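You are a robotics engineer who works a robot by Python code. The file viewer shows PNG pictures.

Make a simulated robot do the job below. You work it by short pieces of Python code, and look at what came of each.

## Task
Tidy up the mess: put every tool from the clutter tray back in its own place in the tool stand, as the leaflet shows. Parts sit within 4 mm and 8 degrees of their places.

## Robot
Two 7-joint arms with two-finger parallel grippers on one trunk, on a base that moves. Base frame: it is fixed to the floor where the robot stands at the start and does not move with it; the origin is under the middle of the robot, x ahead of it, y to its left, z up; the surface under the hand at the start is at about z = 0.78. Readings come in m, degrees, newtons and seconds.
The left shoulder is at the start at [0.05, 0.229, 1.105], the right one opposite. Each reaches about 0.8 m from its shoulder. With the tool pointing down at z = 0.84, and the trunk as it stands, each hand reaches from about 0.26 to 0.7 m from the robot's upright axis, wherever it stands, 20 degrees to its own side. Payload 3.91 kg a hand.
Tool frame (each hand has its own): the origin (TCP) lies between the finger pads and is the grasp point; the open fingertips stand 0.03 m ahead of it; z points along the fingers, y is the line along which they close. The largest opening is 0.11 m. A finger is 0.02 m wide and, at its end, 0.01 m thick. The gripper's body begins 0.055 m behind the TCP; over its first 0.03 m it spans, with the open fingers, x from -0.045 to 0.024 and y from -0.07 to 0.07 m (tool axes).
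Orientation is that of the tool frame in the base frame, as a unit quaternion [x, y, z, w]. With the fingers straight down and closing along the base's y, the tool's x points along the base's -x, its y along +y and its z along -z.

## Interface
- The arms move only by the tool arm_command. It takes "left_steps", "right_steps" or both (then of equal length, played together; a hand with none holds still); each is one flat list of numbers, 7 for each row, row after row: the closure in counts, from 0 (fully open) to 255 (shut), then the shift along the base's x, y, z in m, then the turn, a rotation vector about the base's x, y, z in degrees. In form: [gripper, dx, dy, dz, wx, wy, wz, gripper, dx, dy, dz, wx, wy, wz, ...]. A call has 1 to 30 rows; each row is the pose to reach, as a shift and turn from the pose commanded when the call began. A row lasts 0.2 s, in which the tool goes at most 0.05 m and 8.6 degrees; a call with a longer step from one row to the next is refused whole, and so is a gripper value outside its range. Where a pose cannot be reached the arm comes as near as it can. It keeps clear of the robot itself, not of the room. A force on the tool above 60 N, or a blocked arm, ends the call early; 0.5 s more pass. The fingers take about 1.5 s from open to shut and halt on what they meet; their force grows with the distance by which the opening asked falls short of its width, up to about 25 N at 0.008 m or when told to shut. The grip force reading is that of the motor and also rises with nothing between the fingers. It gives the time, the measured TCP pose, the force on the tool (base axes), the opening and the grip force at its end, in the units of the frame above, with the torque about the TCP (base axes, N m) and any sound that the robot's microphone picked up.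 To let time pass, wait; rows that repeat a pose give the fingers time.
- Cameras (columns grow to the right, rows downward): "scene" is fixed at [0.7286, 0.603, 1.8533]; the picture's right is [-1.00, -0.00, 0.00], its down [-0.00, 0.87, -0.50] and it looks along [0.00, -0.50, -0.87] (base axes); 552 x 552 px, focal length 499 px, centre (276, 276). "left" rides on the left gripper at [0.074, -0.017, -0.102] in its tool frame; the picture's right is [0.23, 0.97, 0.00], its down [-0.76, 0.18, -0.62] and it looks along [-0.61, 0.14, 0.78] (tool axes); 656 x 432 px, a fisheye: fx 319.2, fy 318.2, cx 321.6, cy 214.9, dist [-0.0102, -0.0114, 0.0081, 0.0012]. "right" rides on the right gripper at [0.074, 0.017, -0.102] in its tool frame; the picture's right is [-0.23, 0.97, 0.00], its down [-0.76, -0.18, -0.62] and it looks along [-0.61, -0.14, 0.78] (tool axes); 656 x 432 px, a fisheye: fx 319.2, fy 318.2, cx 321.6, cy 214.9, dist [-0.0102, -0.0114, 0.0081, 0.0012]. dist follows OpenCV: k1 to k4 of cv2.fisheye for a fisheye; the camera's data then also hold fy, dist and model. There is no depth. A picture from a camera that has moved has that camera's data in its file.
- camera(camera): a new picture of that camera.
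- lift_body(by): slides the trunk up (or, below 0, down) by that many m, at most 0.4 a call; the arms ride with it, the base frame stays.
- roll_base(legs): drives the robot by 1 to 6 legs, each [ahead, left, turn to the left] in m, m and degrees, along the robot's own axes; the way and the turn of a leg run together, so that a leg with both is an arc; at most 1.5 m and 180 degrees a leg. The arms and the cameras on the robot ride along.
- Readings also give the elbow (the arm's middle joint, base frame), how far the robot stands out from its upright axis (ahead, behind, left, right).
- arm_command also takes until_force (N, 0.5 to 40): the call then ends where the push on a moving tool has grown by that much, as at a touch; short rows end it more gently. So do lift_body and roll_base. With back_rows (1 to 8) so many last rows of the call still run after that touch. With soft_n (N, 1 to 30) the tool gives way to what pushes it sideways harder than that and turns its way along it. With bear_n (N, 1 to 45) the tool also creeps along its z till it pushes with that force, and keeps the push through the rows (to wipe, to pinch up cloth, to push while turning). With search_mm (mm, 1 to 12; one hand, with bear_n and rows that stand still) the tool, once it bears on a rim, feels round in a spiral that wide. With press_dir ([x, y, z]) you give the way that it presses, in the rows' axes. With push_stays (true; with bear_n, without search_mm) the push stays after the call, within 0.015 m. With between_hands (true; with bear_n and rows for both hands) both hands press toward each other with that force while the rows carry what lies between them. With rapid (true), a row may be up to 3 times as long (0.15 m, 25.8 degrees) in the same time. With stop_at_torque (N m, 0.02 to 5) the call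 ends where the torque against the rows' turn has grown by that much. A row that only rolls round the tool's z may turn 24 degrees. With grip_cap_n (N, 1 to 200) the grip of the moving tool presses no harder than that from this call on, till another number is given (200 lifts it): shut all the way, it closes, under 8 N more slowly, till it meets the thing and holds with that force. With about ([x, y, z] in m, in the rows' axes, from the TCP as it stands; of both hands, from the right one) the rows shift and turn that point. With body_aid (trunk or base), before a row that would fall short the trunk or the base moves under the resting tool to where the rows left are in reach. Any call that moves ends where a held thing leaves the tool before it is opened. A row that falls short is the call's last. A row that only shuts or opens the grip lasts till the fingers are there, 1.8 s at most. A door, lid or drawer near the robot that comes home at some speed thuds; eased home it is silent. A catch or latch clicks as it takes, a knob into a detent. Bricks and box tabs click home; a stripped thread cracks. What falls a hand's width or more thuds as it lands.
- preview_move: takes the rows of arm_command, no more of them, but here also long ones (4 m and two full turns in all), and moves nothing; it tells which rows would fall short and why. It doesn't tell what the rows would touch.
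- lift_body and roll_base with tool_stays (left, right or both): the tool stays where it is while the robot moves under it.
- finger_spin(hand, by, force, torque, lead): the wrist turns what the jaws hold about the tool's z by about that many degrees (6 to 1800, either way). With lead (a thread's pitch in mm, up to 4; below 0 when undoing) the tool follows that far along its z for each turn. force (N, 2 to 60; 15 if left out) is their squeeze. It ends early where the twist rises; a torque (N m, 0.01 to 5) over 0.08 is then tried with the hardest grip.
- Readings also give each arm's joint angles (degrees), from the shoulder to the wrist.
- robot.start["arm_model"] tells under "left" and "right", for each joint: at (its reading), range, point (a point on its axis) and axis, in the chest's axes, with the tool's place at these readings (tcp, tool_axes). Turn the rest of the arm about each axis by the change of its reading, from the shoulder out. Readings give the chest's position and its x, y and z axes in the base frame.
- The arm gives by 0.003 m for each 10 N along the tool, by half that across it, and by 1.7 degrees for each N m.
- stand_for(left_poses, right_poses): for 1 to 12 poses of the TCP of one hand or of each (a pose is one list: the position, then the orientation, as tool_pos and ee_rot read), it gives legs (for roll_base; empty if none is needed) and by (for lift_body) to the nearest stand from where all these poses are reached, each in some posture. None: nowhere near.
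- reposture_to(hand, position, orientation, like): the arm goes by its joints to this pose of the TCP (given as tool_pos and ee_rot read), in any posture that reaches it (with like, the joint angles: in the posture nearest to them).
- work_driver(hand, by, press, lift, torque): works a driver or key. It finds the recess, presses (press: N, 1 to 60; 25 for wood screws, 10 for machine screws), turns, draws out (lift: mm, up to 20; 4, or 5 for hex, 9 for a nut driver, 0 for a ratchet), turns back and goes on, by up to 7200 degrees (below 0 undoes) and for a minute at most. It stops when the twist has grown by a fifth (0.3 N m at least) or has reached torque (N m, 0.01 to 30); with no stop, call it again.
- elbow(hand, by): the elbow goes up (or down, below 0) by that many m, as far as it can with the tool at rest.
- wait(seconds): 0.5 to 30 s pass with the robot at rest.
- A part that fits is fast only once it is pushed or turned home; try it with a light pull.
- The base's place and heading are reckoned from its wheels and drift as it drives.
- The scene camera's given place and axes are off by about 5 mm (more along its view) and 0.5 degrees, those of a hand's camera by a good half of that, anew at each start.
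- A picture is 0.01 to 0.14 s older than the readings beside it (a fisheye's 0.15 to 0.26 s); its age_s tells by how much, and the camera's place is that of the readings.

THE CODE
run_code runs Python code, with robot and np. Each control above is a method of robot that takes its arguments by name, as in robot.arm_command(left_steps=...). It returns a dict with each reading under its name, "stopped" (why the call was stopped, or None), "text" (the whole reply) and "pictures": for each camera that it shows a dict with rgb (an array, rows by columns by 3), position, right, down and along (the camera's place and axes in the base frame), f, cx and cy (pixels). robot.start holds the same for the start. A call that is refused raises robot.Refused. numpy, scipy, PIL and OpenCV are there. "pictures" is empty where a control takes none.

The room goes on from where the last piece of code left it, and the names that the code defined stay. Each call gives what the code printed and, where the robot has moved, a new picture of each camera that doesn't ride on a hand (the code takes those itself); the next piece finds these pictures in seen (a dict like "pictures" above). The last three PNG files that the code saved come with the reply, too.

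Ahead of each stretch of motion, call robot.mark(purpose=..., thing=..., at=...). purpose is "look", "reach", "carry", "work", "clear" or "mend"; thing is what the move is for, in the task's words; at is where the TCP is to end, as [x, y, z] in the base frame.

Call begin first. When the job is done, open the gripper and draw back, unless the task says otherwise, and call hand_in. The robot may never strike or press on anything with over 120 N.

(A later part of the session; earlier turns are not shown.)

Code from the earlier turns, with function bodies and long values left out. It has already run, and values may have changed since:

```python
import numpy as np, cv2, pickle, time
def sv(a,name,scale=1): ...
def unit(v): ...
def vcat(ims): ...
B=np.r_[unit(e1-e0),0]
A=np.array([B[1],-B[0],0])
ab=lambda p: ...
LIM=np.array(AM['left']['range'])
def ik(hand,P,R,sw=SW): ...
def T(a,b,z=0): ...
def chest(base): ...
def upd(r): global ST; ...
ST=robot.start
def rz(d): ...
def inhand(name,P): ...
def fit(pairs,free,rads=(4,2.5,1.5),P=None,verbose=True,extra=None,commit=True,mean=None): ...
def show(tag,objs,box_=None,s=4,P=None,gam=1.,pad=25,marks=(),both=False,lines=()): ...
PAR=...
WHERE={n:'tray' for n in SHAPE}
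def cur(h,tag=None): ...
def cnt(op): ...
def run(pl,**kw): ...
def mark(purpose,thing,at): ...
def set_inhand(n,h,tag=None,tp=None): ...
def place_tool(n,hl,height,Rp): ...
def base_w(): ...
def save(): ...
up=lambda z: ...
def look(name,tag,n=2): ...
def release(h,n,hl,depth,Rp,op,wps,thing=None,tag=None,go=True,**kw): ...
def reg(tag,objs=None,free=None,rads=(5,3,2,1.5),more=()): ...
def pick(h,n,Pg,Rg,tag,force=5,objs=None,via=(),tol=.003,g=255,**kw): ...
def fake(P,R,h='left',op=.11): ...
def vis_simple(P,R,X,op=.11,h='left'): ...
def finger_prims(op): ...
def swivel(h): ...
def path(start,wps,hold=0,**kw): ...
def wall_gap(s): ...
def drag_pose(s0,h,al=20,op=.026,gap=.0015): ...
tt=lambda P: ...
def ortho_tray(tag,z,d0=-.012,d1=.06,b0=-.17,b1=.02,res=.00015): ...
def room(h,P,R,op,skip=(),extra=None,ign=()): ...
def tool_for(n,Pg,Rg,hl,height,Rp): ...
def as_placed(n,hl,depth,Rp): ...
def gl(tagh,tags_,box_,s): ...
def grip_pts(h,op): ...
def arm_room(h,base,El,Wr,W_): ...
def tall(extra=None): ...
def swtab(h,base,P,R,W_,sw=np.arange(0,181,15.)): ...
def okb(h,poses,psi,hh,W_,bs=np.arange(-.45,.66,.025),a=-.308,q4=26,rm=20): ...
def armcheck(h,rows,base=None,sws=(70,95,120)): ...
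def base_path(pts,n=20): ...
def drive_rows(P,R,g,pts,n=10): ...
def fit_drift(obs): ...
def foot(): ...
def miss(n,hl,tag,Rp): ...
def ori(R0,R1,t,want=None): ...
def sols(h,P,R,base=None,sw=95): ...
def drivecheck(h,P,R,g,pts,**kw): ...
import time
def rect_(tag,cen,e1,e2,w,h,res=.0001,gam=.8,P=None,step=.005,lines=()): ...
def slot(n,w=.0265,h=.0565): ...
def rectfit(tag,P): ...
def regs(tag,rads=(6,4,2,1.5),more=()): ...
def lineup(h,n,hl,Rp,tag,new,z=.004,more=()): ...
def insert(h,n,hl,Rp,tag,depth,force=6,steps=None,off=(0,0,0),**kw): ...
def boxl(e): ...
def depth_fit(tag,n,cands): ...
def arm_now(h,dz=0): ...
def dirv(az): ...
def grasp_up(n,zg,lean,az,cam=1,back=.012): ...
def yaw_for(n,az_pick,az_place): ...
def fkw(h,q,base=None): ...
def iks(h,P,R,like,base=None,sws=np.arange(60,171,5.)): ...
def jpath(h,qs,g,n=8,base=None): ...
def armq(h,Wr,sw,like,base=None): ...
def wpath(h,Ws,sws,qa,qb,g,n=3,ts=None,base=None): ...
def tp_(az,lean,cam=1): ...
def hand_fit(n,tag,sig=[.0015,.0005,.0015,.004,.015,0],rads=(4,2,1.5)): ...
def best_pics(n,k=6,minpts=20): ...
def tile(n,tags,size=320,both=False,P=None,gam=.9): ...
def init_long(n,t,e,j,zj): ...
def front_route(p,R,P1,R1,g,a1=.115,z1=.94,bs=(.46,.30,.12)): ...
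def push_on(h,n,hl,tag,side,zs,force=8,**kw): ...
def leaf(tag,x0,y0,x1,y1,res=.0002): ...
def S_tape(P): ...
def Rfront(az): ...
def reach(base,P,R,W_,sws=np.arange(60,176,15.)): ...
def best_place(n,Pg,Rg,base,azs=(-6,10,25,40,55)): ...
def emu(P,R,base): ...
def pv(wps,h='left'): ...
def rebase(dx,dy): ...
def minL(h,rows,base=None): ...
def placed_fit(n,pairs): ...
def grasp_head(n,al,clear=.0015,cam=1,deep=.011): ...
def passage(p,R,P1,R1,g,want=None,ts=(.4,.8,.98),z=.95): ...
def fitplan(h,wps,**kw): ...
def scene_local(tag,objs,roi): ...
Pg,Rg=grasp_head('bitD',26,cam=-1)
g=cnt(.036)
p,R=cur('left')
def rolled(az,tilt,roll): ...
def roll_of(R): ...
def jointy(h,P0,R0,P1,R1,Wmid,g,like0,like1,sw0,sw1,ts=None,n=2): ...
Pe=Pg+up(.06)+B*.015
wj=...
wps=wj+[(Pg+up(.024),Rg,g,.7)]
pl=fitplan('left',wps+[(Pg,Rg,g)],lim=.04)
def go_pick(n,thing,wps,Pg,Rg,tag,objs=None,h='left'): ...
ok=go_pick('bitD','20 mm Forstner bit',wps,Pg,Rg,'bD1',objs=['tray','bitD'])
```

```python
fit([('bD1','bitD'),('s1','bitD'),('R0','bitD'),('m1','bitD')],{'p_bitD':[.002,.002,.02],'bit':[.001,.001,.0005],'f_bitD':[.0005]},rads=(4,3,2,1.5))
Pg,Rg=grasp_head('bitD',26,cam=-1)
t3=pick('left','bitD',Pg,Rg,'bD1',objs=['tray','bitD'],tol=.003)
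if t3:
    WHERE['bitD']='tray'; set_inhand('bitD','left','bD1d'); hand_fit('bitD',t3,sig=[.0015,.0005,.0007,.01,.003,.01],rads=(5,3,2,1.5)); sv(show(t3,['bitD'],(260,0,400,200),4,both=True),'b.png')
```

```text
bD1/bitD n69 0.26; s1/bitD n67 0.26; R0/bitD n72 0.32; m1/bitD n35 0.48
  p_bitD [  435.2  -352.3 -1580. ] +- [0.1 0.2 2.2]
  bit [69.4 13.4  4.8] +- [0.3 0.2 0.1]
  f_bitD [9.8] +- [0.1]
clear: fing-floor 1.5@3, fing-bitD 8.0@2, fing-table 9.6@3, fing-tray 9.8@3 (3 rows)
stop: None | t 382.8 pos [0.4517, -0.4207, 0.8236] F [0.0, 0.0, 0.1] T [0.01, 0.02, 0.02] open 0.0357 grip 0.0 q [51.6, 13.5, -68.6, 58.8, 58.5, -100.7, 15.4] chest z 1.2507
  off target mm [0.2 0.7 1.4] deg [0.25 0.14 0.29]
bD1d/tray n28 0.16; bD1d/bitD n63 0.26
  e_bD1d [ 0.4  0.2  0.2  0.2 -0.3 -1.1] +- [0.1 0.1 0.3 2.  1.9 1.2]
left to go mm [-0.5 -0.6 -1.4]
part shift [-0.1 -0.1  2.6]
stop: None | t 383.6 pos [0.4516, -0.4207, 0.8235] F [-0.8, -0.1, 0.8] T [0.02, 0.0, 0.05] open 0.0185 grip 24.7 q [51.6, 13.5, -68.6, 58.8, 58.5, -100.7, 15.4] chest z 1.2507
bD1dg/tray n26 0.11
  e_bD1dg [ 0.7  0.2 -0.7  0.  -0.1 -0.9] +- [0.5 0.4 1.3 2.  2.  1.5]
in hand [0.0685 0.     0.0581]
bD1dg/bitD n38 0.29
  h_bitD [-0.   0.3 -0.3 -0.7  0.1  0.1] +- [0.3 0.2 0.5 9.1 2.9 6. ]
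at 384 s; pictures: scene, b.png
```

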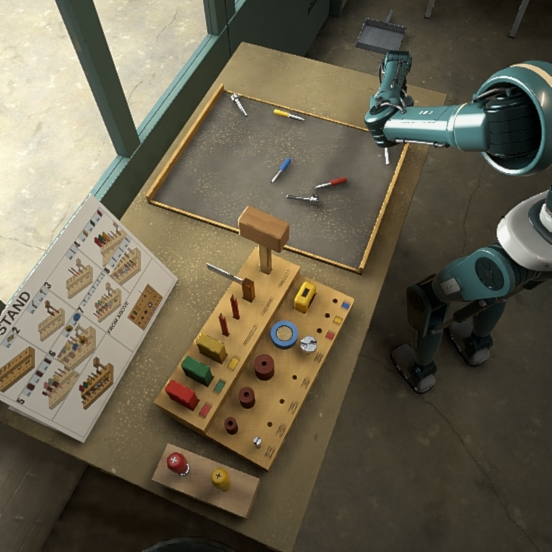

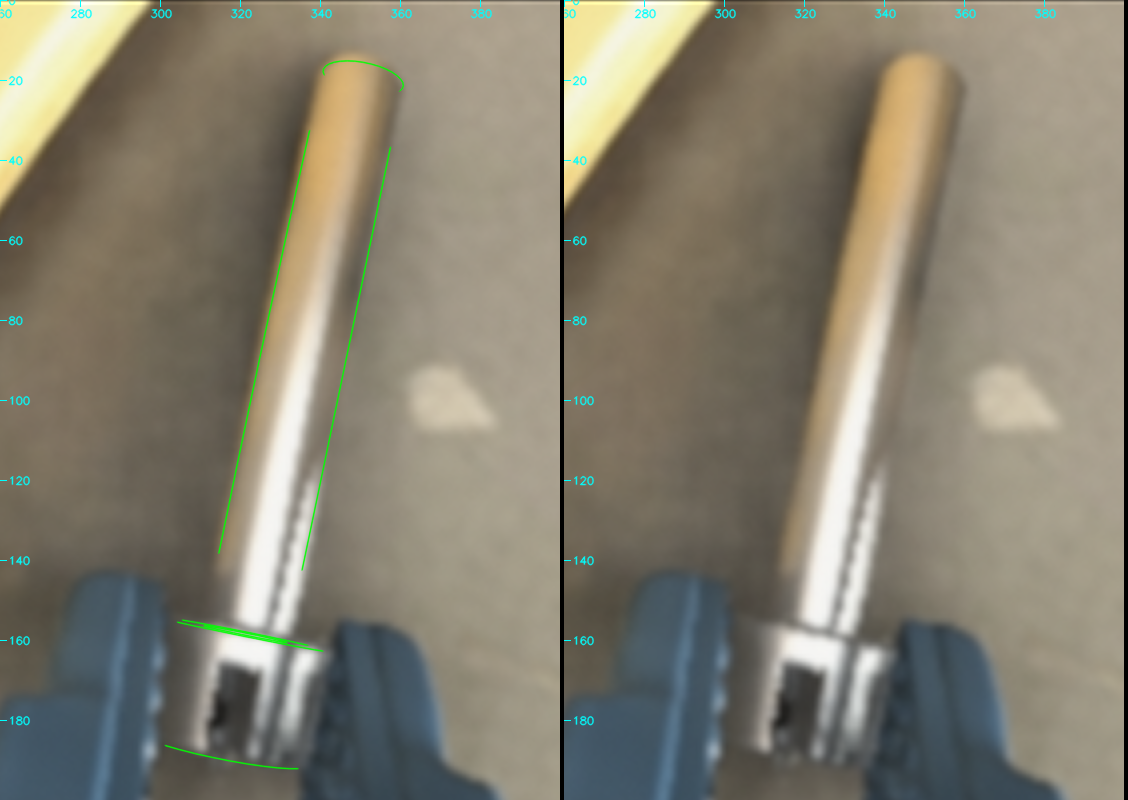

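```python
RpD=Rfront(20); p,R=cur('left'); P1,R1=place_tool('bitD','b2',.007,RpD); Pd,Rd=place_tool('bitD','b2',-.037,RpD)
wj=jointy('left',p+up(.05),R,P1+up(.035)-A*.02-B*.02,R1,[T(.15,-.09,1.085),T(.10,.13,1.08),T(-.03,.28,1.06),T(-.09,.44,1.06)],255,ST['left_joint angles'],[-43,10,88,67,101,-31,-66],62,55)
wps=[(p+up(.04),R,255,.8)]+wj+[(P1,R1,255,.5)]
pl=fitplan('left',wps+[(Pd,Rd,255)],held='bitD',lim=.04); armcheck('left',pl['rows'],sws=(40,55,70,85,100)); minL('left',pl['rows'])
```

```text
[  55.   17.  -67.   68.   62. -107.   20.] [-48.   4.  94.  83.  94. -41. -53.]
[ 0.108 -0.179] 0.883 (149, 14, 48) | [ 0.095 -0.108] 0.904 (-162, 18, 99) | [ 0.059 -0.039] 0.914 (-138, 28, 117) | [0.067 0.021] 0.928 (-107, 37, 128) | [0.063 0.071] 0.938 (-78, 46, 134) | [0.082 0.183] 0.94 (-41, 51, 143) | [0.087 0.32 ] 0.947 (-15, 53, 158) | [0.068 0.451] 0.956 (4, 57, 169) | [0.079 0.519] 0.956 (12, 61, 175) | [0.085 0.59 ] 0.955 (20, 64, 180) | 
clear: held-stand -21.6@29, held-bitB -2.1@22, held-floor 3.6@1, fing-floor 6.1@1, held-table 7.4@29, fing-table 14.2@1, fing-tray 15.0@1, fing-bitA 19.5@29, held-tray 20.8@1, fing-stand 28.1@29, fing-dM 30.1@29, held-bitA 30.9@29, held-dM 39.5@29 (30 rows)
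left hand would fall short: row 15, 16, 17, 18, 19, 20, 21, 22, 23, 24, 25, 26, 27, 28, 29, 30 (row 15: joint 2, 5 at its end (1 is at the shoulder); short by 0.018 m and 4.0 degrees; another posture of the arm reaches the last pose; with body_aid the robot looks for a place from which the rows are in reach)
arm room by swivel (40, 55, 70, 85, 100) [118.  89.  62.  65. 104.] rows [7 6 6 7 7] swivel now 62
shoulder-wrist 0.257..0.549 (row 12)
at 384 s; pictures: scene
```

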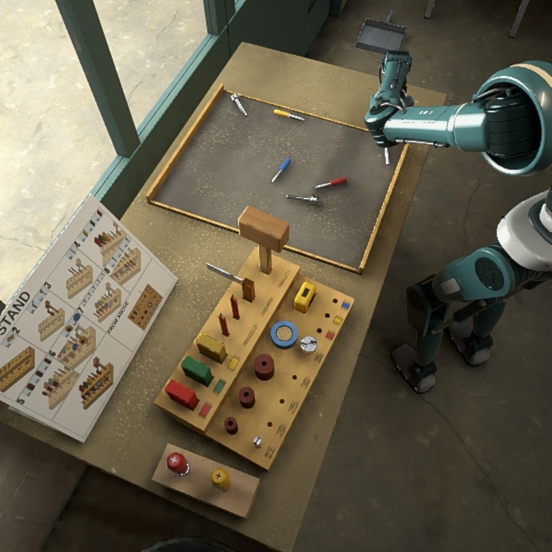

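```python
import io,contextlib
def quiet(f,*a,**k):
    with contextlib.redirect_stdout(io.StringIO()) as s: r=f(*a,**k)
    return r,s.getvalue()
def trial(h,wps,end,**kw):
    pl,txt=quiet(fitplan,h,wps+end,**kw); L=txt.strip().split('\n'); _,t2=quiet(minL,h,pl['rows']); print('  ',L[0][:230],'\n  ',L[-1][:60],L[-1][L[-1].find('('):][:110],t2.strip())
VAR={}
for name,Wm,sw0,sw1,ts in (('a',[T(.15,-.09,1.07),T(.08,.13,1.05),T(-.05,.28,1.04),T(-.13,.44,1.07)],62,50,None),
                           ('b',[T(.15,-.09,1.07),T(.08,.13,1.05),T(-.05,.28,1.04),T(-.13,.44,1.07)],50,40,None),
                           ('c',[T(.15,-.09,1.07),T(.08,.13,1.05),T(-.05,.28,1.04),T(-.13,.44,1.07)],55,45,[0,.1,.25,.5,.8,1]),
                           ('d',[T(.15,-.09,1.07),T(.08,.13,1.05),T(-.05,.28,1.04),T(-.13,.44,1.07)],55,45,[0,.35,.65,.85,.95,1])):
    wj,_=quiet(jointy,'left',p+up(.05),R,P1+up(.035)-A*.02-B*.02,R1,Wm,255,ST['left_joint angles'],[-43,10,88,67,101,-31,-66],sw0,sw1,ts)
    VAR[name]=[(p+up(.04),R,255,.8)]+wj+[(P1,R1,255,.5)]; print(name); trial('left',VAR[name],[(Pd,Rd,255)],held='bitD',lim=.025)
```

```text
a
   clear: held-stand -22.0@27, held-floor 4.2@1, fing-floor 6.7@1, held-table 7.4@28, held-tray 12.8@6, fing-table 14.8@1, fing-tray 15.2@1, fing-bitA 19.5@28 (29 rows) 
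   left hand would fall short: row 14, 15, 16, 17, 18, 19, 20,  (row 14: joint 3, 5 at its end (1 is at the shoulder); short by 0.043 m and 13.0 degrees; another posture of t shoulder-wrist 0.265..0.548 (row 12)
b
   clear: held-stand -21.6@29, held-floor 4.1@1, held-tray 6.1@6, fing-floor 6.6@1, held-table 7.4@29, fing-table 14.7@1, fing-tray 15.1@1, fing-bitA 19.5@29 (30 rows) 
   every row is in reach h shoulder-wrist 0.265..0.548 (row 13)
c
   clear: held-stand -22.0@27, held-floor 4.2@1, fing-floor 6.7@1, held-table 7.4@28, held-tray 14.0@6, fing-table 14.8@1, fing-tray 15.2@1, fing-bitA 19.5@28 (29 rows) 
   left hand would fall short: row 15, 16, 17, 18, 19, 20, 21,  (row 15: joint 3, 7 at its end (1 is at the shoulder); short by 0.044 m and 12.0 degrees; another posture of t shoulder-wrist 0.265..0.548 (row 12)
d
   clear: held-stand -21.6@29, held-floor 3.8@1, held-tray 5.7@6, fing-floor 6.3@1, held-table 7.4@29, fing-table 14.4@1, fing-tray 15.0@1, fing-bitA 19.5@29, held-bitB 20.9@21 (30 rows) 
   every row is in reach h shoulder-wrist 0.264..0.549 (row 13)
at 384 s; pictures: scene
```

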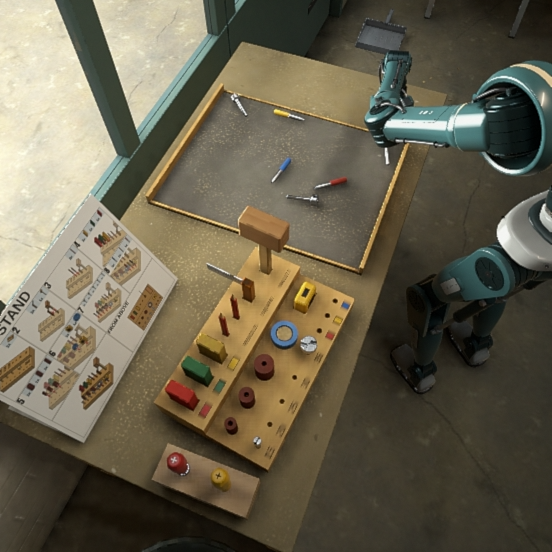

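```python
for name,z0,sw0,sw1,ts in (('e',1.105,50,40,[0,.3,.55,.78,.92,1]),('f',1.105,45,35,[0,.25,.5,.75,.92,1]),('g',1.105,55,45,[0,.28,.52,.75,.9,1]),('h',1.105,50,40,None)):
    Wm=[T(.15,-.09,z0),T(.09,.13,1.06),T(-.05,.28,1.04),T(-.135,.44,1.07)]
    wj,_=quiet(jointy,'left',p+up(.07),R,P1+up(.035)-A*.02-B*.02,R1,Wm,255,ST['left_joint angles'],[-43,10,88,67,101,-31,-66],sw0,sw1,ts)
    VAR[name]=[(p+up(.05),R,255,.8)]+wj+[(P1,R1,255,.5)]; print(name); trial('left',VAR[name],[(Pd,Rd,255)],held='bitD',lim=.03)
```

```text
e
   clear: held-stand -22.0@27, held-floor 4.3@1, fing-floor 6.8@1, held-table 7.4@28, fing-table 14.9@1, fing-tray 15.1@1, fing-bitA 19.5@28, held-bitB 20.8@20, held-tray 20.9@1, fing-stand 28.1@28 (29 rows) 
   every row is in reach h shoulder-wrist 0.263..0.548 (row 12)
f
   clear: held-stand -21.9@28, held-floor 4.2@1, fing-floor 6.7@1, held-table 7.4@29, fing-table 14.8@1, fing-tray 15.1@1, held-tray 18.9@11, fing-bitA 19.5@29, held-bitB 20.1@21, fing-stand 28.1@29 (30 rows) 
   left hand would fall short: row 15, 16, 17, 18, 19, 20, 21,  (row 15: joint 2, 3 at its end (1 is at the shoulder); short by 0.033 m and 9.0 degrees; another posture of th shoulder-wrist 0.262..0.548 (row 13)
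g
   clear: held-stand -22.0@27, held-floor 4.3@1, fing-floor 6.8@1, held-table 7.4@28, fing-table 14.9@1, fing-tray 15.1@1, fing-bitA 19.5@28, held-tray 20.9@1, held-bitB 23.4@20, fing-stand 28.1@28 (29 rows) 
   every row is in reach h shoulder-wrist 0.263..0.548 (row 12)
h
   clear: held-stand -21.8@27, held-floor 4.3@1, fing-floor 6.8@1, held-table 7.4@28, fing-table 14.9@1, fing-tray 15.2@1, held-tray 17.2@15, fing-bitA 19.5@28, fing-stand 28.1@28 (29 rows) 
   left hand would fall short: row 14, 15, 16, 17, 18, 19, 20,  (row 14: joint 3 at its end (1 is at the shoulder); short by 0.017 m and 5.0 degrees; another posture of the a shoulder-wrist 0.263..0.548 (row 12)
at 384 s; pictures: scene
```

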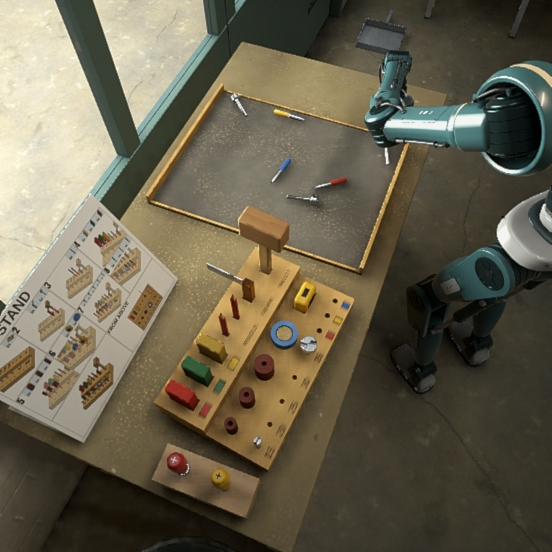

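```python
pl,txt=quiet(fitplan,'left',VAR['g'],held='bitD',lim=.03); print(txt)
if 'every row is in reach' in txt:
    mark('carry','20 mm Forstner bit',Pd)
    r=run(pl,rapid=True); print(swivel('left')); upd(robot.wait(seconds=.5)); look('left','bD2',4); regs('bD2',rads=(8,5,3,2,1.5),more=['dM','dS']); dd=miss('bitD','b2','bD2',RpD)
    c=look('scene','S29',6); c['where']['bitD']='left'; c['mate']={'left':'bD2'}
    sv(show('bD2',['stand','bitD','dS','dM','bitA'],(0,0,656,300),2),'a.png'); sv(vcat([show('bD2',['bitD','stand'],(310,0,390,60),7.2,both=True,gam=.7),show('S29',['bitD','stand'],(240,390,300,440),9.6,both=True)]),'b.png')
    pv([(Pd,Rd)])
```

```text
clear: held-floor 4.2@1, fing-floor 6.7@1, held-stand 7.0@29, held-table 12.3@1, fing-table 14.8@1, fing-tray 15.1@1, held-tray 20.8@1, held-bitB 23.0@22 (30 rows)
left hand would fall short: row 15, 16, 17, 18, 19, 20, 21, 22, 23, 24, 25, 26, 27, 28, 29, 30 (row 15: joint 2, 3 at its end (1 is at the shoulder); short by 0.005 m and 1.0 degrees; another posture of the arm reaches the last pose; with body_aid the robot looks for a place from which the rows are in reach)
at 384 s; pictures: scene
```

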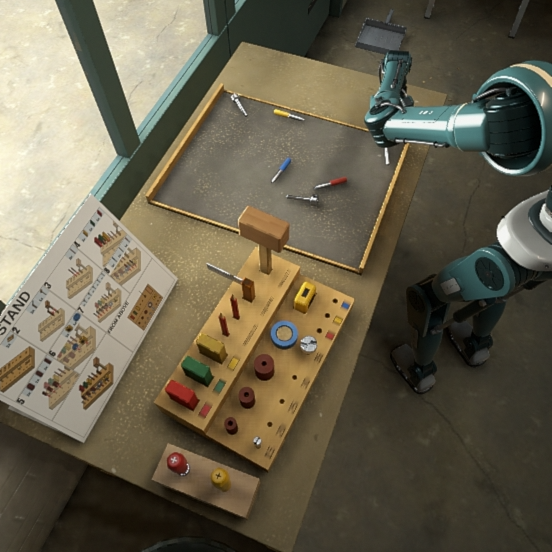

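```python
def corridor(h,rows,base=None,sws=np.arange(0,201,10.),every=1):
    c,Rc=chest(base or base_w()); n=len(sws)
    for i,(P,R,*_) in enumerate(rows):
        if i%every: continue
        r=ik(h,Rc.T@(P-c),Rc.T@R,np.radians(sws))
        if r is None: print(i+1,'far'); continue
        Q=r[0].reshape(4,n,7); m=np.minimum(Q-LIM[:,0],LIM[:,1]-Q); s=''
        for k in (0,1,2,3):
            s+=' '+''.join('#' if m[k,j].min()>0 else str(m[k,j].argmin()+1) for j in range(n))
        W=P-R[:,2]*.19; print('%2d'%(i+1),s,'W',ab(W),round(W[2],2),np.round(Q[1,6]).astype(int))
corridor('left',pl['rows'][6:24])
```

```text
1  666##########33333333 666#77777####33333333 1111111111111###22222 111111111111177#22222 W [ 0.14  -0.061] 1.1 [  11   51  -26  121 -111   86 -179]
 2  66##########333333333 66###7777777333333333 2233333331111##5#2222 223333333111177##2222 W [0.127 0.001] 1.09 [ -12   51   -6  128 -110   81  176]
 3  66##########333333333 66#####77777333333333 222233333331######222 222233333337777###222 W [0.113 0.056] 1.08 [ -30   44   11  132 -108   76  171]
 4  6##########1113333333 6#######7771113333333 22222333333####77##22 22222333333777#####22 W [0.098 0.104] 1.07 [ -41   35   23  133 -107   73  167]
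 5  6#########11111777333 6#########11111##3333 22222223333###77777#1 22222223333777######1 W [0.079 0.142] 1.06 [ -47   25   31  135 -106   69  163]
 6  6########111111177777 6########11111111###3 22222222233####777777 22222222233#7######## W [0.054 0.174] 1.06 [ -51   14   37  136 -104   66  160]
 7  2########111111111777 2########111111111### 22222222222####777777 22222222222########## W [0.027 0.201] 1.05 [ -53    3   43  137 -103   64  156]
 8  222######111111111177 222######1111111111## 222222222222#77#77777 222222222222######### W [0.    0.227] 1.05 [ -53   -7   50  136 -101   63  152]
 9  2222#####111111111117 2222#####11111111111# 222222222222227777777 222222222222223###### W [-0.023  0.251] 1.05 [ -51  -14   57  135 -100   61  148]
10  #2222####111111111111 #2222####111111111111 222222222222227337777 222222222222223333### W [-0.043  0.272] 1.04 [-49 -19  64 133 -98  58 147]
11  ##2222###111111111111 ##2222###111111111111 222222222222222333777 2222222222222223333## W [-0.058  0.294] 1.04 [-47 -22  71 131 -97  55 145]
12  ####22###111111111111 ####22###111111111111 222222222222222273777 22222222222222223333# W [-0.072  0.317] 1.05 [-46 -22  77 129 -96  53 143]
13  #########111111111111 #########111111111111 222222222222222277777 222222222222222233333 W [-0.084  0.34 ] 1.05 [-46 -22  81 126 -95  51 142]
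14  #########111111111111 #########111111111111 222222222222222277733 222222222222222223333 W [-0.097  0.365] 1.06 [-46 -21  86 122 -94  49 140]
15  #########111111111111 #########111111111111 222222222222222277333 222222222222222223333 W [-0.11  0.39] 1.06 [-47 -20  90 118 -92  48 138]
16  #########111111111111 #########111111111111 222222222222222223333 222222222222222223333 W [-0.123  0.417] 1.07 [-48 -17  93 113 -91  46 137]
17  #########111111111111 #########111111111111 222222222222222223333 222222222222222223333 W [-0.124  0.445] 1.06 [-49 -14  94 107 -90  43 135]
18  #########111111111111 #########111111111111 222222222222222223333 222222222222222223333 W [-0.109  0.479] 1.06 [-50  -7  93  99 -87  41 132]
at 384 s; pictures: none, as the robot has not moved
```

```python
rs=np.random.RandomState(0); RES=[]
def mk(x):
    sw0,pw,a2,z2,a3,z3,z1=x
    Wm=[T(.16,-.09,z1),T(a2,.13,z2),T(a3,.28,z3),T(-.13,.45,1.07)]
    wj,_=quiet(jointy,'left',p+up(.07),R,P1+up(.035)-A*.02-B*.02,R1,Wm,255,ST['left_joint angles'],[-43,10,88,67,101,-31,-66],sw0,50,1-(1-np.linspace(0,1,6))**pw)
    return [(p+up(.05),R,255,.8)]+wj+[(P1,R1,255,.5)]
def passes(h,wps):
    pl,_=quiet(fitplan,h,wps,check=False); return len(pl['rows'])<=30 and 'every row is in reach' in robot.preview_move(**{h+'_steps':pl['steps']})['text']
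t0=time.time()
for i in range(48):
    x=rs.uniform([40,1,.08,1.02,-.06,1.0,1.07],[70,3,.2,1.12,.02,1.08,1.13]); RES.append(np.r_[x,passes('left',mk(x))])
RES=np.array(RES); print(time.time()-t0,RES[:,-1].mean()); print(np.round([np.corrcoef(RES[:,k],RES[:,-1])[0,1] for k in range(7)],2)); print(RES[RES[:,-1].argsort()])
```

```text
46.804203748703 0.875
[-0.12  0.53  0.01 -0.16  0.05 -0.09 -0.16]
[[42.1311  1.1743  0.0824  1.1033  0.0023  1.0696  1.1287  0.    ]
 [60.9289  1.1205  0.16    1.0871 -0.0432  1.0103  1.0889  0.    ]
 [64.8682  1.0094  0.1613  1.047  -0.0012  1.077   1.0849  0.    ]
 [45.3881  1.0494  0.0881  1.0879 -0.0237  1.0429  1.1238  0.    ]
 [61.7678  1.0229  0.1725  1.0347 -0.0536  1.0072  1.1103  0.    ]
 [68.8471  1.4634  0.1939  1.1141  0.0039  1.0504  1.1225  0.    ]
 [63.9748  1.923   0.1737  1.0318 -0.0088  1.0115  1.1267  1.    ]
 [55.6554  1.8293  0.1117  1.0974 -0.0235  1.0455  1.0711  1.    ]
 [50.9113  2.1404  0.1326  1.1188 -0.0518  1.0167  1.0797  1.    ]
 [59.5932  1.5066  0.136   1.0444 -0.0473  1.0088  1.1094  1.    ]
 [69.2938  1.9373  0.1972  1.0805 -0.0009  1.0031  1.087   1.    ]
 [44.1455  1.3932  0.1242  1.1021 -0.0522  1.067   1.0758  1.    ]
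 [43.6059  1.5923  0.0942  1.0518 -0.0269  1.0051  1.1115  1.    ]
 [56.998   1.5308  0.1428  1.0294 -0.0139  1.0743  1.0891  1.    ]
 [58.5291  2.2242  0.154   1.1144 -0.0055  1.0288  1.0962  1.    ]
 [66.7532  2.9273  0.126   1.0992 -0.0177  1.0454  1.1255  1.    ]
 [57.2847  2.1841  0.1487  1.0423  0.0162  1.0358  1.1208  1.    ]
 [60.9844  1.5949  0.1777  1.0597  0.0105  1.0465  1.1229  1.    ]
 [40.5758  1.6031  0.1592  1.049  -0.0106  1.0343  1.0781  1.    ]
 [60.7759  2.4505  0.1402  1.1156 -0.0085  1.0339  1.1064  1.    ]
 [66.8964  1.7351  0.1323  1.1092  0.0045  1.0563  1.076   1.    ]
 [67.5845  2.4285  0.1999  1.0349  0.0095  1.013   1.1069  1.    ]
 [43.7146  2.696   0.1769  1.0769 -0.0274  1.0055  1.1118  1.    ]
 [48.9485  2.1399  0.1509  1.0774 -0.0077  1.0522  1.0959  1.    ]
 [53.6063  2.4441  0.184   1.1176  0.0085  1.0009  1.0916  1.    ]
 [61.8997  1.3433  0.1425  1.0254 -0.044   1.0015  1.1176  1.    ]
 [57.3169  1.4758  0.1921  1.0814 -0.0171  1.0472  1.1138  1.    ]
 [46.7177  1.6907  0.1914  1.0904 -0.0575  1.0132  1.1073  1.    ]
 [49.3583  1.7964  0.1052  1.0386  0.0155  1.0592  1.0994  1.    ]
 [46.8224  1.5087  0.087   1.0634 -0.0351  1.0557  1.0927  1.    ]
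 [60.0223  1.2636  0.166   1.0489 -0.0453  1.0469  1.0712  1.    ]
 [56.4644  2.4304  0.1523  1.0745 -0.0261  1.0517  1.0963  1.    ]
 [51.5039  2.1766  0.1797  1.0829  0.0098  1.0219  1.1179  1.    ]
 [69.7102  1.4338  0.1596  1.0463 -0.0583  1.0607  1.0892  1.    ]
 [48.3289  2.1736  0.1837  1.0318 -0.0186  1.0106  1.113   1.    ]
 [45.5691  2.9056  0.1625  1.0416  0.0158  1.0585  1.0852  1.    ]
 [51.8818  2.1308  0.102   1.0345 -0.021   1.0284  1.1264  1.    ]
 [62.9598  2.4973  0.1884  1.0283 -0.0158  1.0468  1.1277  1.    ]
 [48.7644  1.4817  0.092   1.0216  0.0144  1.0536  1.1171  1.    ]
 [46.3994  2.0364  0.0831  1.0407 -0.026   1.0299  1.0978  1.    ]
 [48.4519  2.1728  0.0877  1.0686  0.0182  1.0701  1.0903  1.    ]
 [48.7906  2.6979  0.1541  1.0213 -0.0322  1.0119  1.1289  1.    ]
 [55.3396  1.4486  0.0917  1.1062  0.0178  1.0769  1.1244  1.    ]
 [54.3511  1.9948  0.1567  1.0569 -0.049   1.0658  1.0814  1.    ]
 [63.2214  1.6663  0.0897  1.0607 -0.0414  1.0106  1.0732  1.    ]
 [47.361   1.8411  0.1469  1.1061 -0.0018  1.0216  1.0779  1.    ]
 [41.6612  1.6032  0.1115  1.0656 -0.0053  1.0557  1.087   1.    ]
 [51.3978  1.3623  0.1746  1.0257 -0.0042  1.0623  1.1166  1.    ]]
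at 384 s; pictures: scene
```

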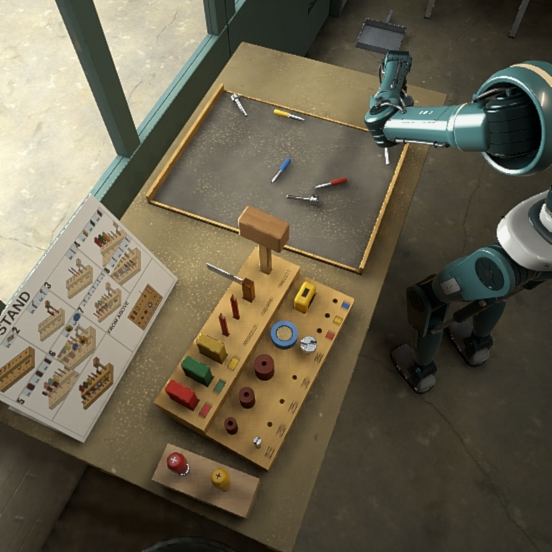

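```python
wps=mk((55,2.3,.14,1.075,-.055,1.055,1.11)); pl,txt=quiet(fitplan,'left',wps,held='bitD',lim=.04); print(txt); armcheck('left',pl['rows'],sws=(40,55,70,85,100)); minL('left',pl['rows'])
for P,R_,*_ in wps: f=P+R_@inhand('bitD',PAR)[0]; print(ab(P),round(P[2],3),roll_of(R_),ab(f),round(f[2],3))
```

```text
clear: held-floor 4.2@1, fing-floor 6.7@1, held-stand 7.0@29, held-table 12.3@1, fing-table 14.8@1, fing-tray 15.1@1, held-tray 20.8@1, held-bitB 32.2@22, fing-bitA 33.9@29, held-bitA 36.2@29 (30 rows)
every row is in reach

arm room by swivel (40, 55, 70, 85, 100) [121.  86.  55.  68. 116.] rows [9 8 8 8 8] swivel now 62
shoulder-wrist 0.261..0.548 (row 14)
[ 0.122 -0.251] 0.874 (111, 22, 0) [ 0.092 -0.172] 0.845
[ 0.109 -0.207] 0.905 (-176, 14, 89) [ 0.09 -0.14] 0.848
[ 0.106 -0.161] 0.942 (-127, 28, 145) [ 0.089 -0.12 ] 0.864
[ 0.105 -0.095] 0.948 (-111, 41, 154) [ 0.08  -0.077] 0.864
[ 0.151 -0.019] 0.957 (-86, 52, 161) [ 0.13  -0.026] 0.87
[0.123 0.059] 0.973 (-61, 61, 161) [0.114 0.031] 0.888
[0.11  0.224] 0.979 (-19, 67, 166) [0.131 0.201] 0.895
[0.082 0.376] 0.988 (4, 67, 177) [0.11  0.375] 0.903
[0.035 0.51 ] 0.998 (20, 68, -176) [0.061 0.524] 0.913
[0.061 0.548] 0.977 (19, 66, -178) [0.085 0.56 ] 0.891
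[0.085 0.59 ] 0.955 (20, 64, 180) [0.106 0.598] 0.868
[0.105 0.61 ] 0.92 (20, 64, 180) [0.126 0.618] 0.833
at 384 s; pictures: scene
```

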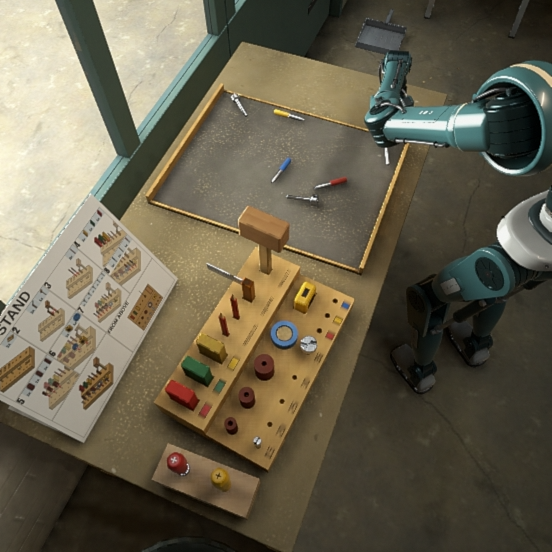

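```python
mark('carry','20 mm Forstner bit',Pd)
r=run(pl,rapid=True); print(swivel('left')); upd(robot.wait(seconds=.5)); look('left','bD2',4); regs('bD2',rads=(8,5,3,2,1.5),more=['dM','dS']); dd=miss('bitD','b2','bD2',RpD)
P2=fit([('bD2','bitD')],{'h_bitD':[.0007,.0005,.0007,.01,.003,.01]},rads=(3,2),commit=False)
c=look('scene','S29',6); c['where']['bitD']='left'; c['mate']={'left':'bD2'}
sv(show('bD2',['stand','bitD','dS','dM','bitA'],(0,0,656,300),2),'a.png'); sv(vcat([show('bD2',['bitD','stand'],(310,0,390,60),7.2,both=True,gam=.7),show('S29',['bitD','stand'],(240,390,300,440),9.6,both=True)]),'b.png')
pv([(Pd,Rd)])
```

```text
stop: None | t 391.2 pos [0.7352, 0.3921, 0.9183] F [-0.3, -0.3, -0.6] T [-0.04, 0.02, 0.04] open 0.0185 grip 24.5 q [-46.8, 10.4, 90.3, 71.2, 100.2, -37.9, -62.8] chest z 1.2508
  off target mm [-0.  -0.6 -1.7] deg [0.14 0.04 0.23]
56.06159995378588
bD2/stand n63 0.17; bD2/dM n57 0.20; bD2/dS n18 0.14
  e_bD2 [ 1.5 -0.5 -0.1 -1.5 -0.1 -3.8] +- [0.3 0.2 0.2 0.9 1.9 2.6]
foot - hole (u,v,z) mm [0.33 1.7  5.39] turn deg [0.04 0.19 0.04]
bD2/bitD n40 0.45
  h_bitD [ 0.1  0.5  0.2 -2.5 -0.3  2.9] +- [0.2 0.3 0.4 9.1 2.9 6.5]
every row is in reach
at 392 s; pictures: scene, a.png, b.png
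```

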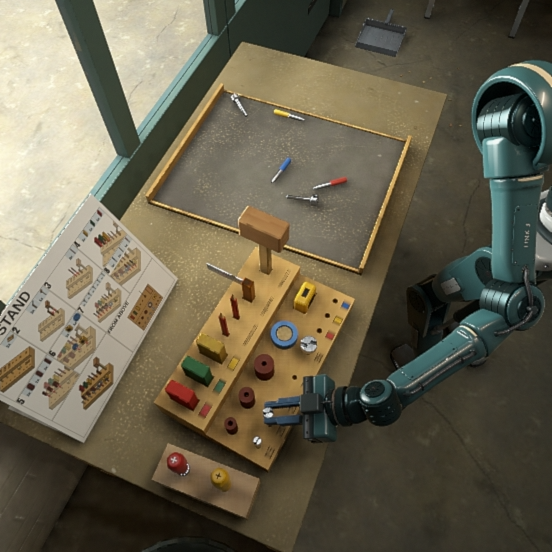

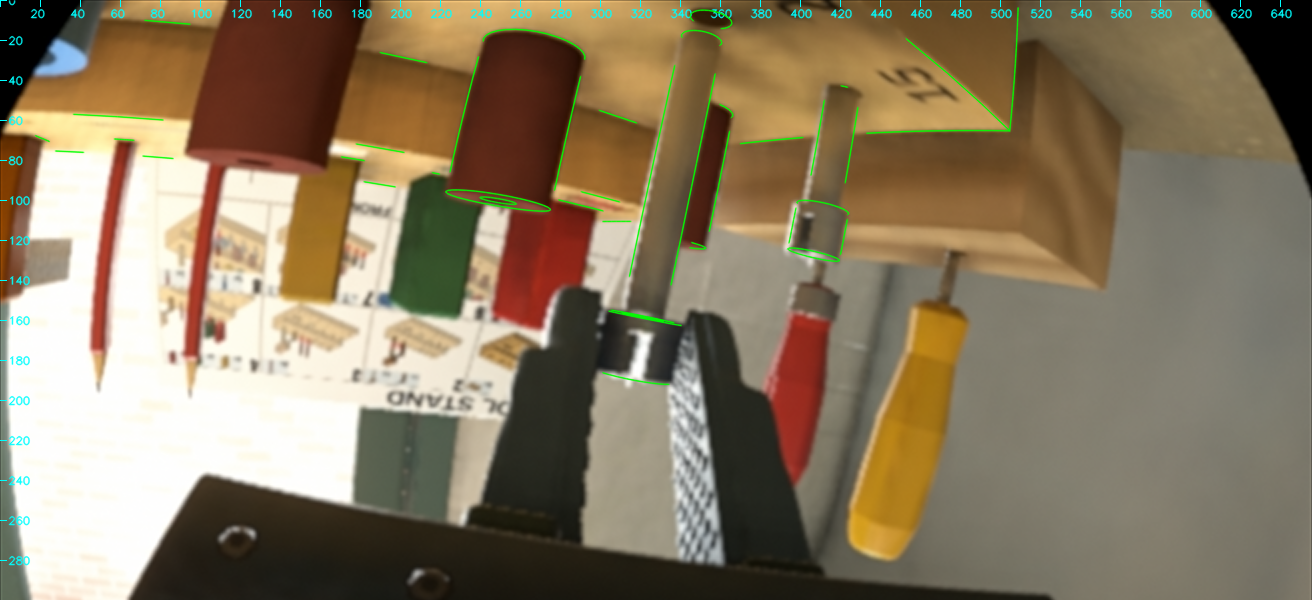

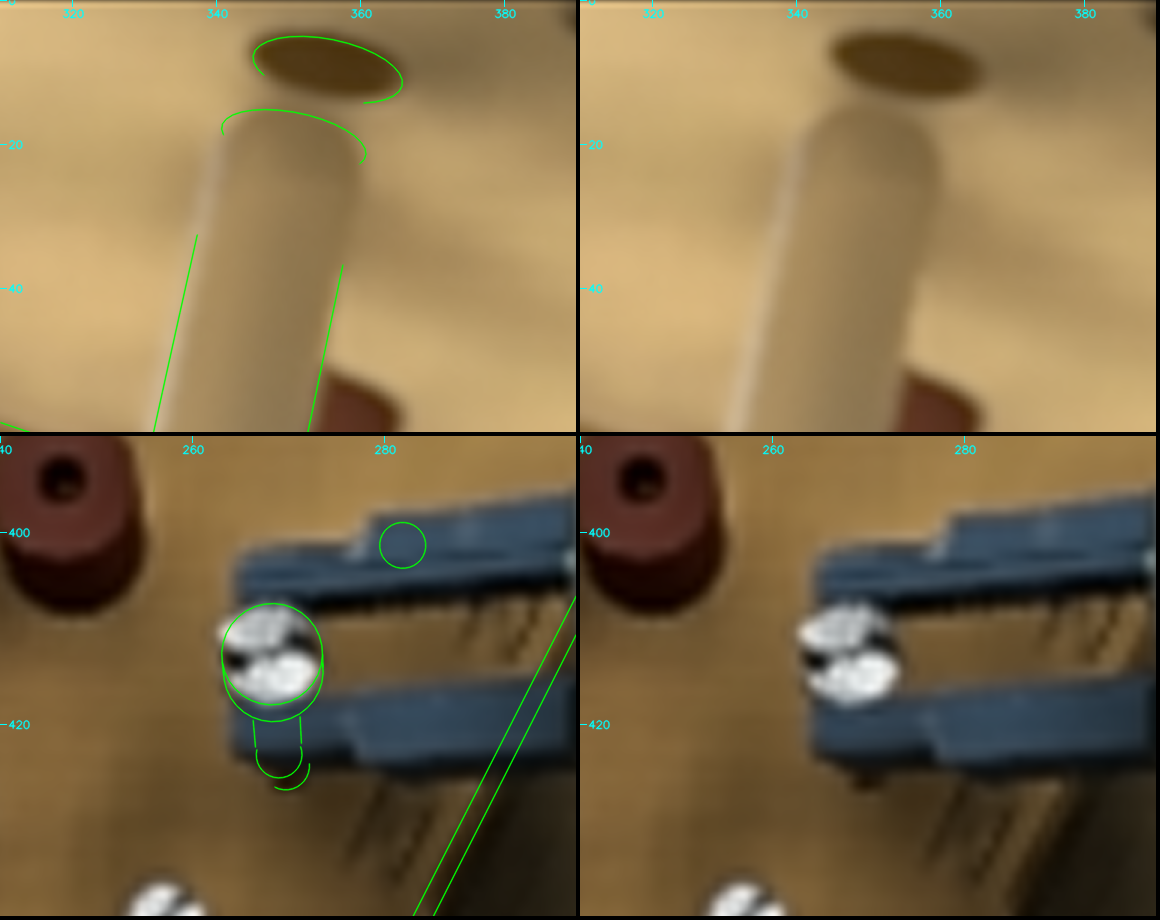

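```python
r=insert('left','bitD','b2',RpD,'bD2',.035,force=5)
if r['foot']<-.031:
    p,R=cur('left'); back=-unit(R[:,2]*[1,1,0])
    r=release('left','bitD','b2',.034,RpD,.031,[up(.02)+back*.025],'20 mm Forstner bit'); save()
look('left','bD3',3); regs('bD3',more=['dM','dS']); sv(show('bD3',['stand','bitD','bitA'],(0,0,656,300),2),'a.png')
```

```text
clear: all over 8 mm (6 rows)
stop: stopped in row 14 (left hand): the force on the tool changed by as much as was asked; the  | t 395.2 pos [0.7335, 0.3929, 0.8799] F [-1.1, -0.3, 1.0] T [0.04, -0.01, -0.02] open 0.0185 grip 24.8 q [-41.7, 11.8, 91.8, 63.8, 102.4, -39.2, -72.8] chest z 1.2508
  off target mm [-1.7  0.2  4.9] deg [ 0.39 -0.22  0.26]
foot height mm -33.0
clear: fing-bitD 5.6@1 (4 rows)
stop: None | t 396.5 pos [0.7093, 0.393, 0.8991] F [-0.3, -0.7, 0.2] T [-0.02, -0.01, 0.01] open 0.0316 grip 0.1 q [-44.4, 7.0, 92.2, 70.8, 102.0, -39.9, -68.4] chest z 1.2508
  off target mm [ 0.8  0.1 -0.8] deg [-0.57  0.01  0.05]
bD3/stand n90 0.18; bD3/dM n50 0.25; bD3/dS n9 0.05
  e_bD3 [ 3.9 -0.5 -3.   1.8 -0.6 -1.6] +- [0.2 0.3 0.2 0.8 1.5 2.8]
at 397 s; pictures: scene, a.png
```

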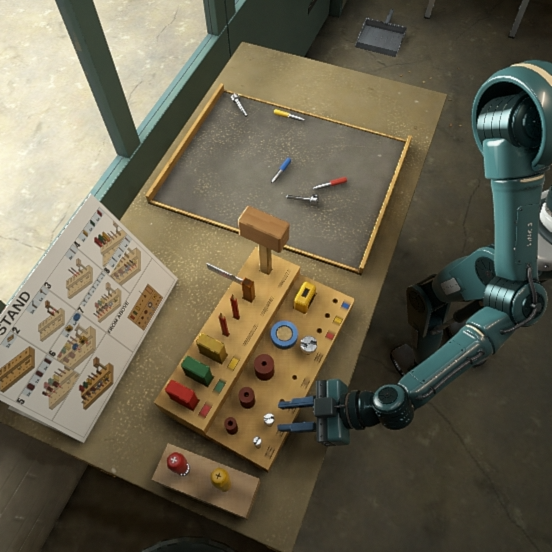

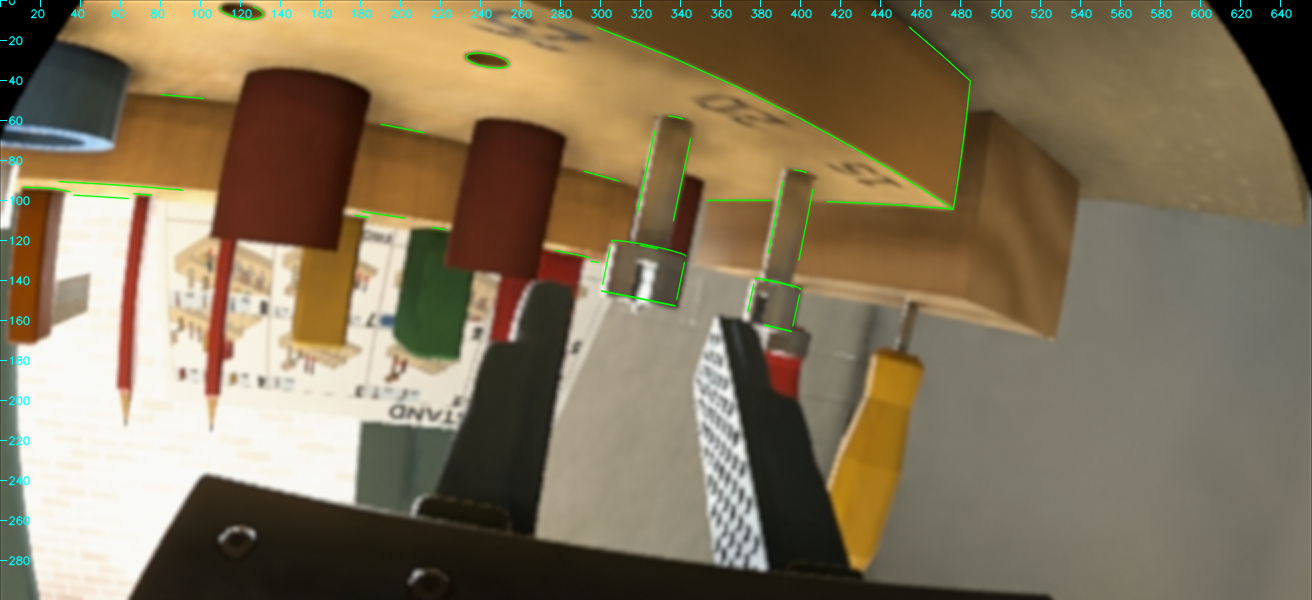

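```python
import inspect, os
os.chdir('/workdir/runs/start0')
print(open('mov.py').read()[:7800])
```

```text
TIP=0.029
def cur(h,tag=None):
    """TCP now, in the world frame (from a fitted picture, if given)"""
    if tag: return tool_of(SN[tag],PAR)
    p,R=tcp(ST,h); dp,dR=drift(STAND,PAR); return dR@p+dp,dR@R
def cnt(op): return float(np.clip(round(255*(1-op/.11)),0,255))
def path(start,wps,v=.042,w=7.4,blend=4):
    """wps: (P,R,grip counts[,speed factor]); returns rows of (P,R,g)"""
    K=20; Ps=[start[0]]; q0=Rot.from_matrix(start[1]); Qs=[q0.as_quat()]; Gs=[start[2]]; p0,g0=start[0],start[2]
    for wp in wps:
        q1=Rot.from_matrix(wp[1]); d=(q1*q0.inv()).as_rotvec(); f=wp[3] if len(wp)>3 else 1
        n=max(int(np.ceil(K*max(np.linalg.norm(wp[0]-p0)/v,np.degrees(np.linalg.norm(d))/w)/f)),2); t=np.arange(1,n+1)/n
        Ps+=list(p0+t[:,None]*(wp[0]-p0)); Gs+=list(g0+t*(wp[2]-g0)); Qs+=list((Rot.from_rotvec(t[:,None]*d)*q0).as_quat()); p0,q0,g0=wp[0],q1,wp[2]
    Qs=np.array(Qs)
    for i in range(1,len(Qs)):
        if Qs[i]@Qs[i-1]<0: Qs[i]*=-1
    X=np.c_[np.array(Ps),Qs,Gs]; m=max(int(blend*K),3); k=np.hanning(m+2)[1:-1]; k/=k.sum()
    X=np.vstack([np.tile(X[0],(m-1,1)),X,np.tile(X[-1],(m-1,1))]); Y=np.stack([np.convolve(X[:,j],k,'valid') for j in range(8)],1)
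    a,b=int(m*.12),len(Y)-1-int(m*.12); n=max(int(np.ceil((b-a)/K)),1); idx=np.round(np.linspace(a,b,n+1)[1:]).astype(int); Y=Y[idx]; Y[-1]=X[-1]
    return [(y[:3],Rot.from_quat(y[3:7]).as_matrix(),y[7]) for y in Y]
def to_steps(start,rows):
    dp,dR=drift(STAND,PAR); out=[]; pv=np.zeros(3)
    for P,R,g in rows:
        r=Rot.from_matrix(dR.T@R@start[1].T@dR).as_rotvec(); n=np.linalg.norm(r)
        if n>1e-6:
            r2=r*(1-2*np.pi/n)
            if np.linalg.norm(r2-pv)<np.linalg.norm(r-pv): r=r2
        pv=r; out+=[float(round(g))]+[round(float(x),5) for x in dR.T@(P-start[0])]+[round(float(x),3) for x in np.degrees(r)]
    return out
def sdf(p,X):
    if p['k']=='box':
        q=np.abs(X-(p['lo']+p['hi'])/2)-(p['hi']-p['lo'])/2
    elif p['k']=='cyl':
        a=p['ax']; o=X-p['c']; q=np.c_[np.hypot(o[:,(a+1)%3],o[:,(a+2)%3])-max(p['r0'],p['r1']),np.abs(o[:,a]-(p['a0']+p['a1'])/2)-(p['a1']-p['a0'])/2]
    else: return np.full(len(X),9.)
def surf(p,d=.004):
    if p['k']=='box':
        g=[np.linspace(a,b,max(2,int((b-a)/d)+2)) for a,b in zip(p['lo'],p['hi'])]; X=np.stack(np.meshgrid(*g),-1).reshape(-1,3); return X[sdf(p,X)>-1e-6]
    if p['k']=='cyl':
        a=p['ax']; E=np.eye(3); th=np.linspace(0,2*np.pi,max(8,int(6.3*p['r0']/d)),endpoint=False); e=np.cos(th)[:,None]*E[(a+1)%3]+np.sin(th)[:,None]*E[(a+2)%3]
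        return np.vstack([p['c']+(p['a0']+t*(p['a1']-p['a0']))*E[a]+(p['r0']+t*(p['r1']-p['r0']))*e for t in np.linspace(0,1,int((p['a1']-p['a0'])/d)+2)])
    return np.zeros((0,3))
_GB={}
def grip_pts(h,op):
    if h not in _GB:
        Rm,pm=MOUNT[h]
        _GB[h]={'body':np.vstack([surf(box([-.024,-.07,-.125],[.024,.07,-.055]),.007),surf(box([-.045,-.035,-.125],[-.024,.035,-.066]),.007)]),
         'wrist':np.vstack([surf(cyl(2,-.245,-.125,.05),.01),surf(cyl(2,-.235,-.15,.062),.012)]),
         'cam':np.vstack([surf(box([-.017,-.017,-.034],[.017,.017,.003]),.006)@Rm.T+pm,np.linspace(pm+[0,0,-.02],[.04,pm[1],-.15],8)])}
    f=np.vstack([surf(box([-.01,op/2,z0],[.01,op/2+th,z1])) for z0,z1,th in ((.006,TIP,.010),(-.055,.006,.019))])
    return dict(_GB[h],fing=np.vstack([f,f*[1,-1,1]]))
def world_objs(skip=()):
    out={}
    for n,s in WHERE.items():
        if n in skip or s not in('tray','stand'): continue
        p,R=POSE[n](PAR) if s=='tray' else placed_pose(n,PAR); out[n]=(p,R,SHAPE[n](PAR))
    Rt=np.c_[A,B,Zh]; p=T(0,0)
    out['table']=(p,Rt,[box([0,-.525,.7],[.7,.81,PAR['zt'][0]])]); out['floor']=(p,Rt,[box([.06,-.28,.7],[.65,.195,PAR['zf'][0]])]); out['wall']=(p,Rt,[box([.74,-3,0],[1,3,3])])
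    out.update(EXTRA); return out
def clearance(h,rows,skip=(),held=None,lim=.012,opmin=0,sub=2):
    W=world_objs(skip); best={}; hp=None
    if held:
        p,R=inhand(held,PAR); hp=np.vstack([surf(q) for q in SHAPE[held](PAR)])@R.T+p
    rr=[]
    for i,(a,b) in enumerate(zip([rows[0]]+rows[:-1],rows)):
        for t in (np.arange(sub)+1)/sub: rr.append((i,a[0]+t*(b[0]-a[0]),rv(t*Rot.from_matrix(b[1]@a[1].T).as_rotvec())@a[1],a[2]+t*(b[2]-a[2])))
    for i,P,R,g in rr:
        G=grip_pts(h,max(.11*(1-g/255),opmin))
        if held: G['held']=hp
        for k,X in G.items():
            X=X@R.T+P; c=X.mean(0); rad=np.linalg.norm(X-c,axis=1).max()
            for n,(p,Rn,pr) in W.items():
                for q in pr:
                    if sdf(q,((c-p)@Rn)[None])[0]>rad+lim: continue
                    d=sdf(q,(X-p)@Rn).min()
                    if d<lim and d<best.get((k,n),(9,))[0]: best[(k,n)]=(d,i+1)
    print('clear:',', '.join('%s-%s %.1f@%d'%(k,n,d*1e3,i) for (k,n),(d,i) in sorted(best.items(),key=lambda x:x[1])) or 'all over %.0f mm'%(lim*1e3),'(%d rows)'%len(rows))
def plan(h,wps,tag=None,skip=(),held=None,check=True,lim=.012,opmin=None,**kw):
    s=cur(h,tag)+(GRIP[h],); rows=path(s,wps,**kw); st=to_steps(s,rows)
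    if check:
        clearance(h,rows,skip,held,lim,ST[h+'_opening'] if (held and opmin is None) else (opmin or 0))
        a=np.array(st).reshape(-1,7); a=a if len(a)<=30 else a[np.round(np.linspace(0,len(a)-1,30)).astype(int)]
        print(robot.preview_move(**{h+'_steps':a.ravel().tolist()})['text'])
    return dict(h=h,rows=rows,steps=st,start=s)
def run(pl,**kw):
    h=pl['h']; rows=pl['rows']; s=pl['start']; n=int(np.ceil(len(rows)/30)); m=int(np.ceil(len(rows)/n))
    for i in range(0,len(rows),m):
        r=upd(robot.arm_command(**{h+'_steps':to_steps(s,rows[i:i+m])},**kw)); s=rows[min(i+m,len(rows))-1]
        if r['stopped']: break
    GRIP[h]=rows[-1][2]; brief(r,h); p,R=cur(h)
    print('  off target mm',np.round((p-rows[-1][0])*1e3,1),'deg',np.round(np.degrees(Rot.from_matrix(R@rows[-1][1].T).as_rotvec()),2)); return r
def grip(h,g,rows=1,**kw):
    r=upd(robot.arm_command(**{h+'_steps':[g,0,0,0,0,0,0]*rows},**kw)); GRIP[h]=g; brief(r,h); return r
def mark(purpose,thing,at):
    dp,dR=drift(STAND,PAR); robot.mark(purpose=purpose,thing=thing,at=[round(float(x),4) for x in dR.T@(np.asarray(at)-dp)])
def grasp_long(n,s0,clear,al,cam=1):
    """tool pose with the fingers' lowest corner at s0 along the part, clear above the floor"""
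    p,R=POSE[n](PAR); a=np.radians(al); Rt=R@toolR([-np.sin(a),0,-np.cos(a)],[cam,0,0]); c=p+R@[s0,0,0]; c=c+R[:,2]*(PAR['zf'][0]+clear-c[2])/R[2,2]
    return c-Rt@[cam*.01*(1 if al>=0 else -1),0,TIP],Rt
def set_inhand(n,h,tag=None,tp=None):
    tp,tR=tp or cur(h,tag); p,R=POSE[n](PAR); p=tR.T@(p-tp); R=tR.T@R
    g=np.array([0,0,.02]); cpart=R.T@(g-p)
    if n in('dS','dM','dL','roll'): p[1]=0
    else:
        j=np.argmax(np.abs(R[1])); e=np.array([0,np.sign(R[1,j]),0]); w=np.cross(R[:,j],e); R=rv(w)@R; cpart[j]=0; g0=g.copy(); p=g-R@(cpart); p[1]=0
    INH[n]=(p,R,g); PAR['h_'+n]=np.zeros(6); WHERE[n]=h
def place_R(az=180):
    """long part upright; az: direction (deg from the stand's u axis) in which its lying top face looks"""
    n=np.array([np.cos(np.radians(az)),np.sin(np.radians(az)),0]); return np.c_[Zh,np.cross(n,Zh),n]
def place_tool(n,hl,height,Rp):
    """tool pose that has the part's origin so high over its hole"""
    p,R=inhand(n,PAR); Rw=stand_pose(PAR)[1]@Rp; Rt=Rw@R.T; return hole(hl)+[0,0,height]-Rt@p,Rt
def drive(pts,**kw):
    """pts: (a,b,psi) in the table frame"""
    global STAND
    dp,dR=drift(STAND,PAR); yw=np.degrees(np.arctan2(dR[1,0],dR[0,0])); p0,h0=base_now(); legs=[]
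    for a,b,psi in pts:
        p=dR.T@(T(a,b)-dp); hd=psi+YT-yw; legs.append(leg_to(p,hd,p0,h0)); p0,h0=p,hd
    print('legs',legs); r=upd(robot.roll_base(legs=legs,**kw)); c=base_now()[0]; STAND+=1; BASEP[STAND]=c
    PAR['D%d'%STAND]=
at 397 s; pictures: none, as the robot has not moved
```

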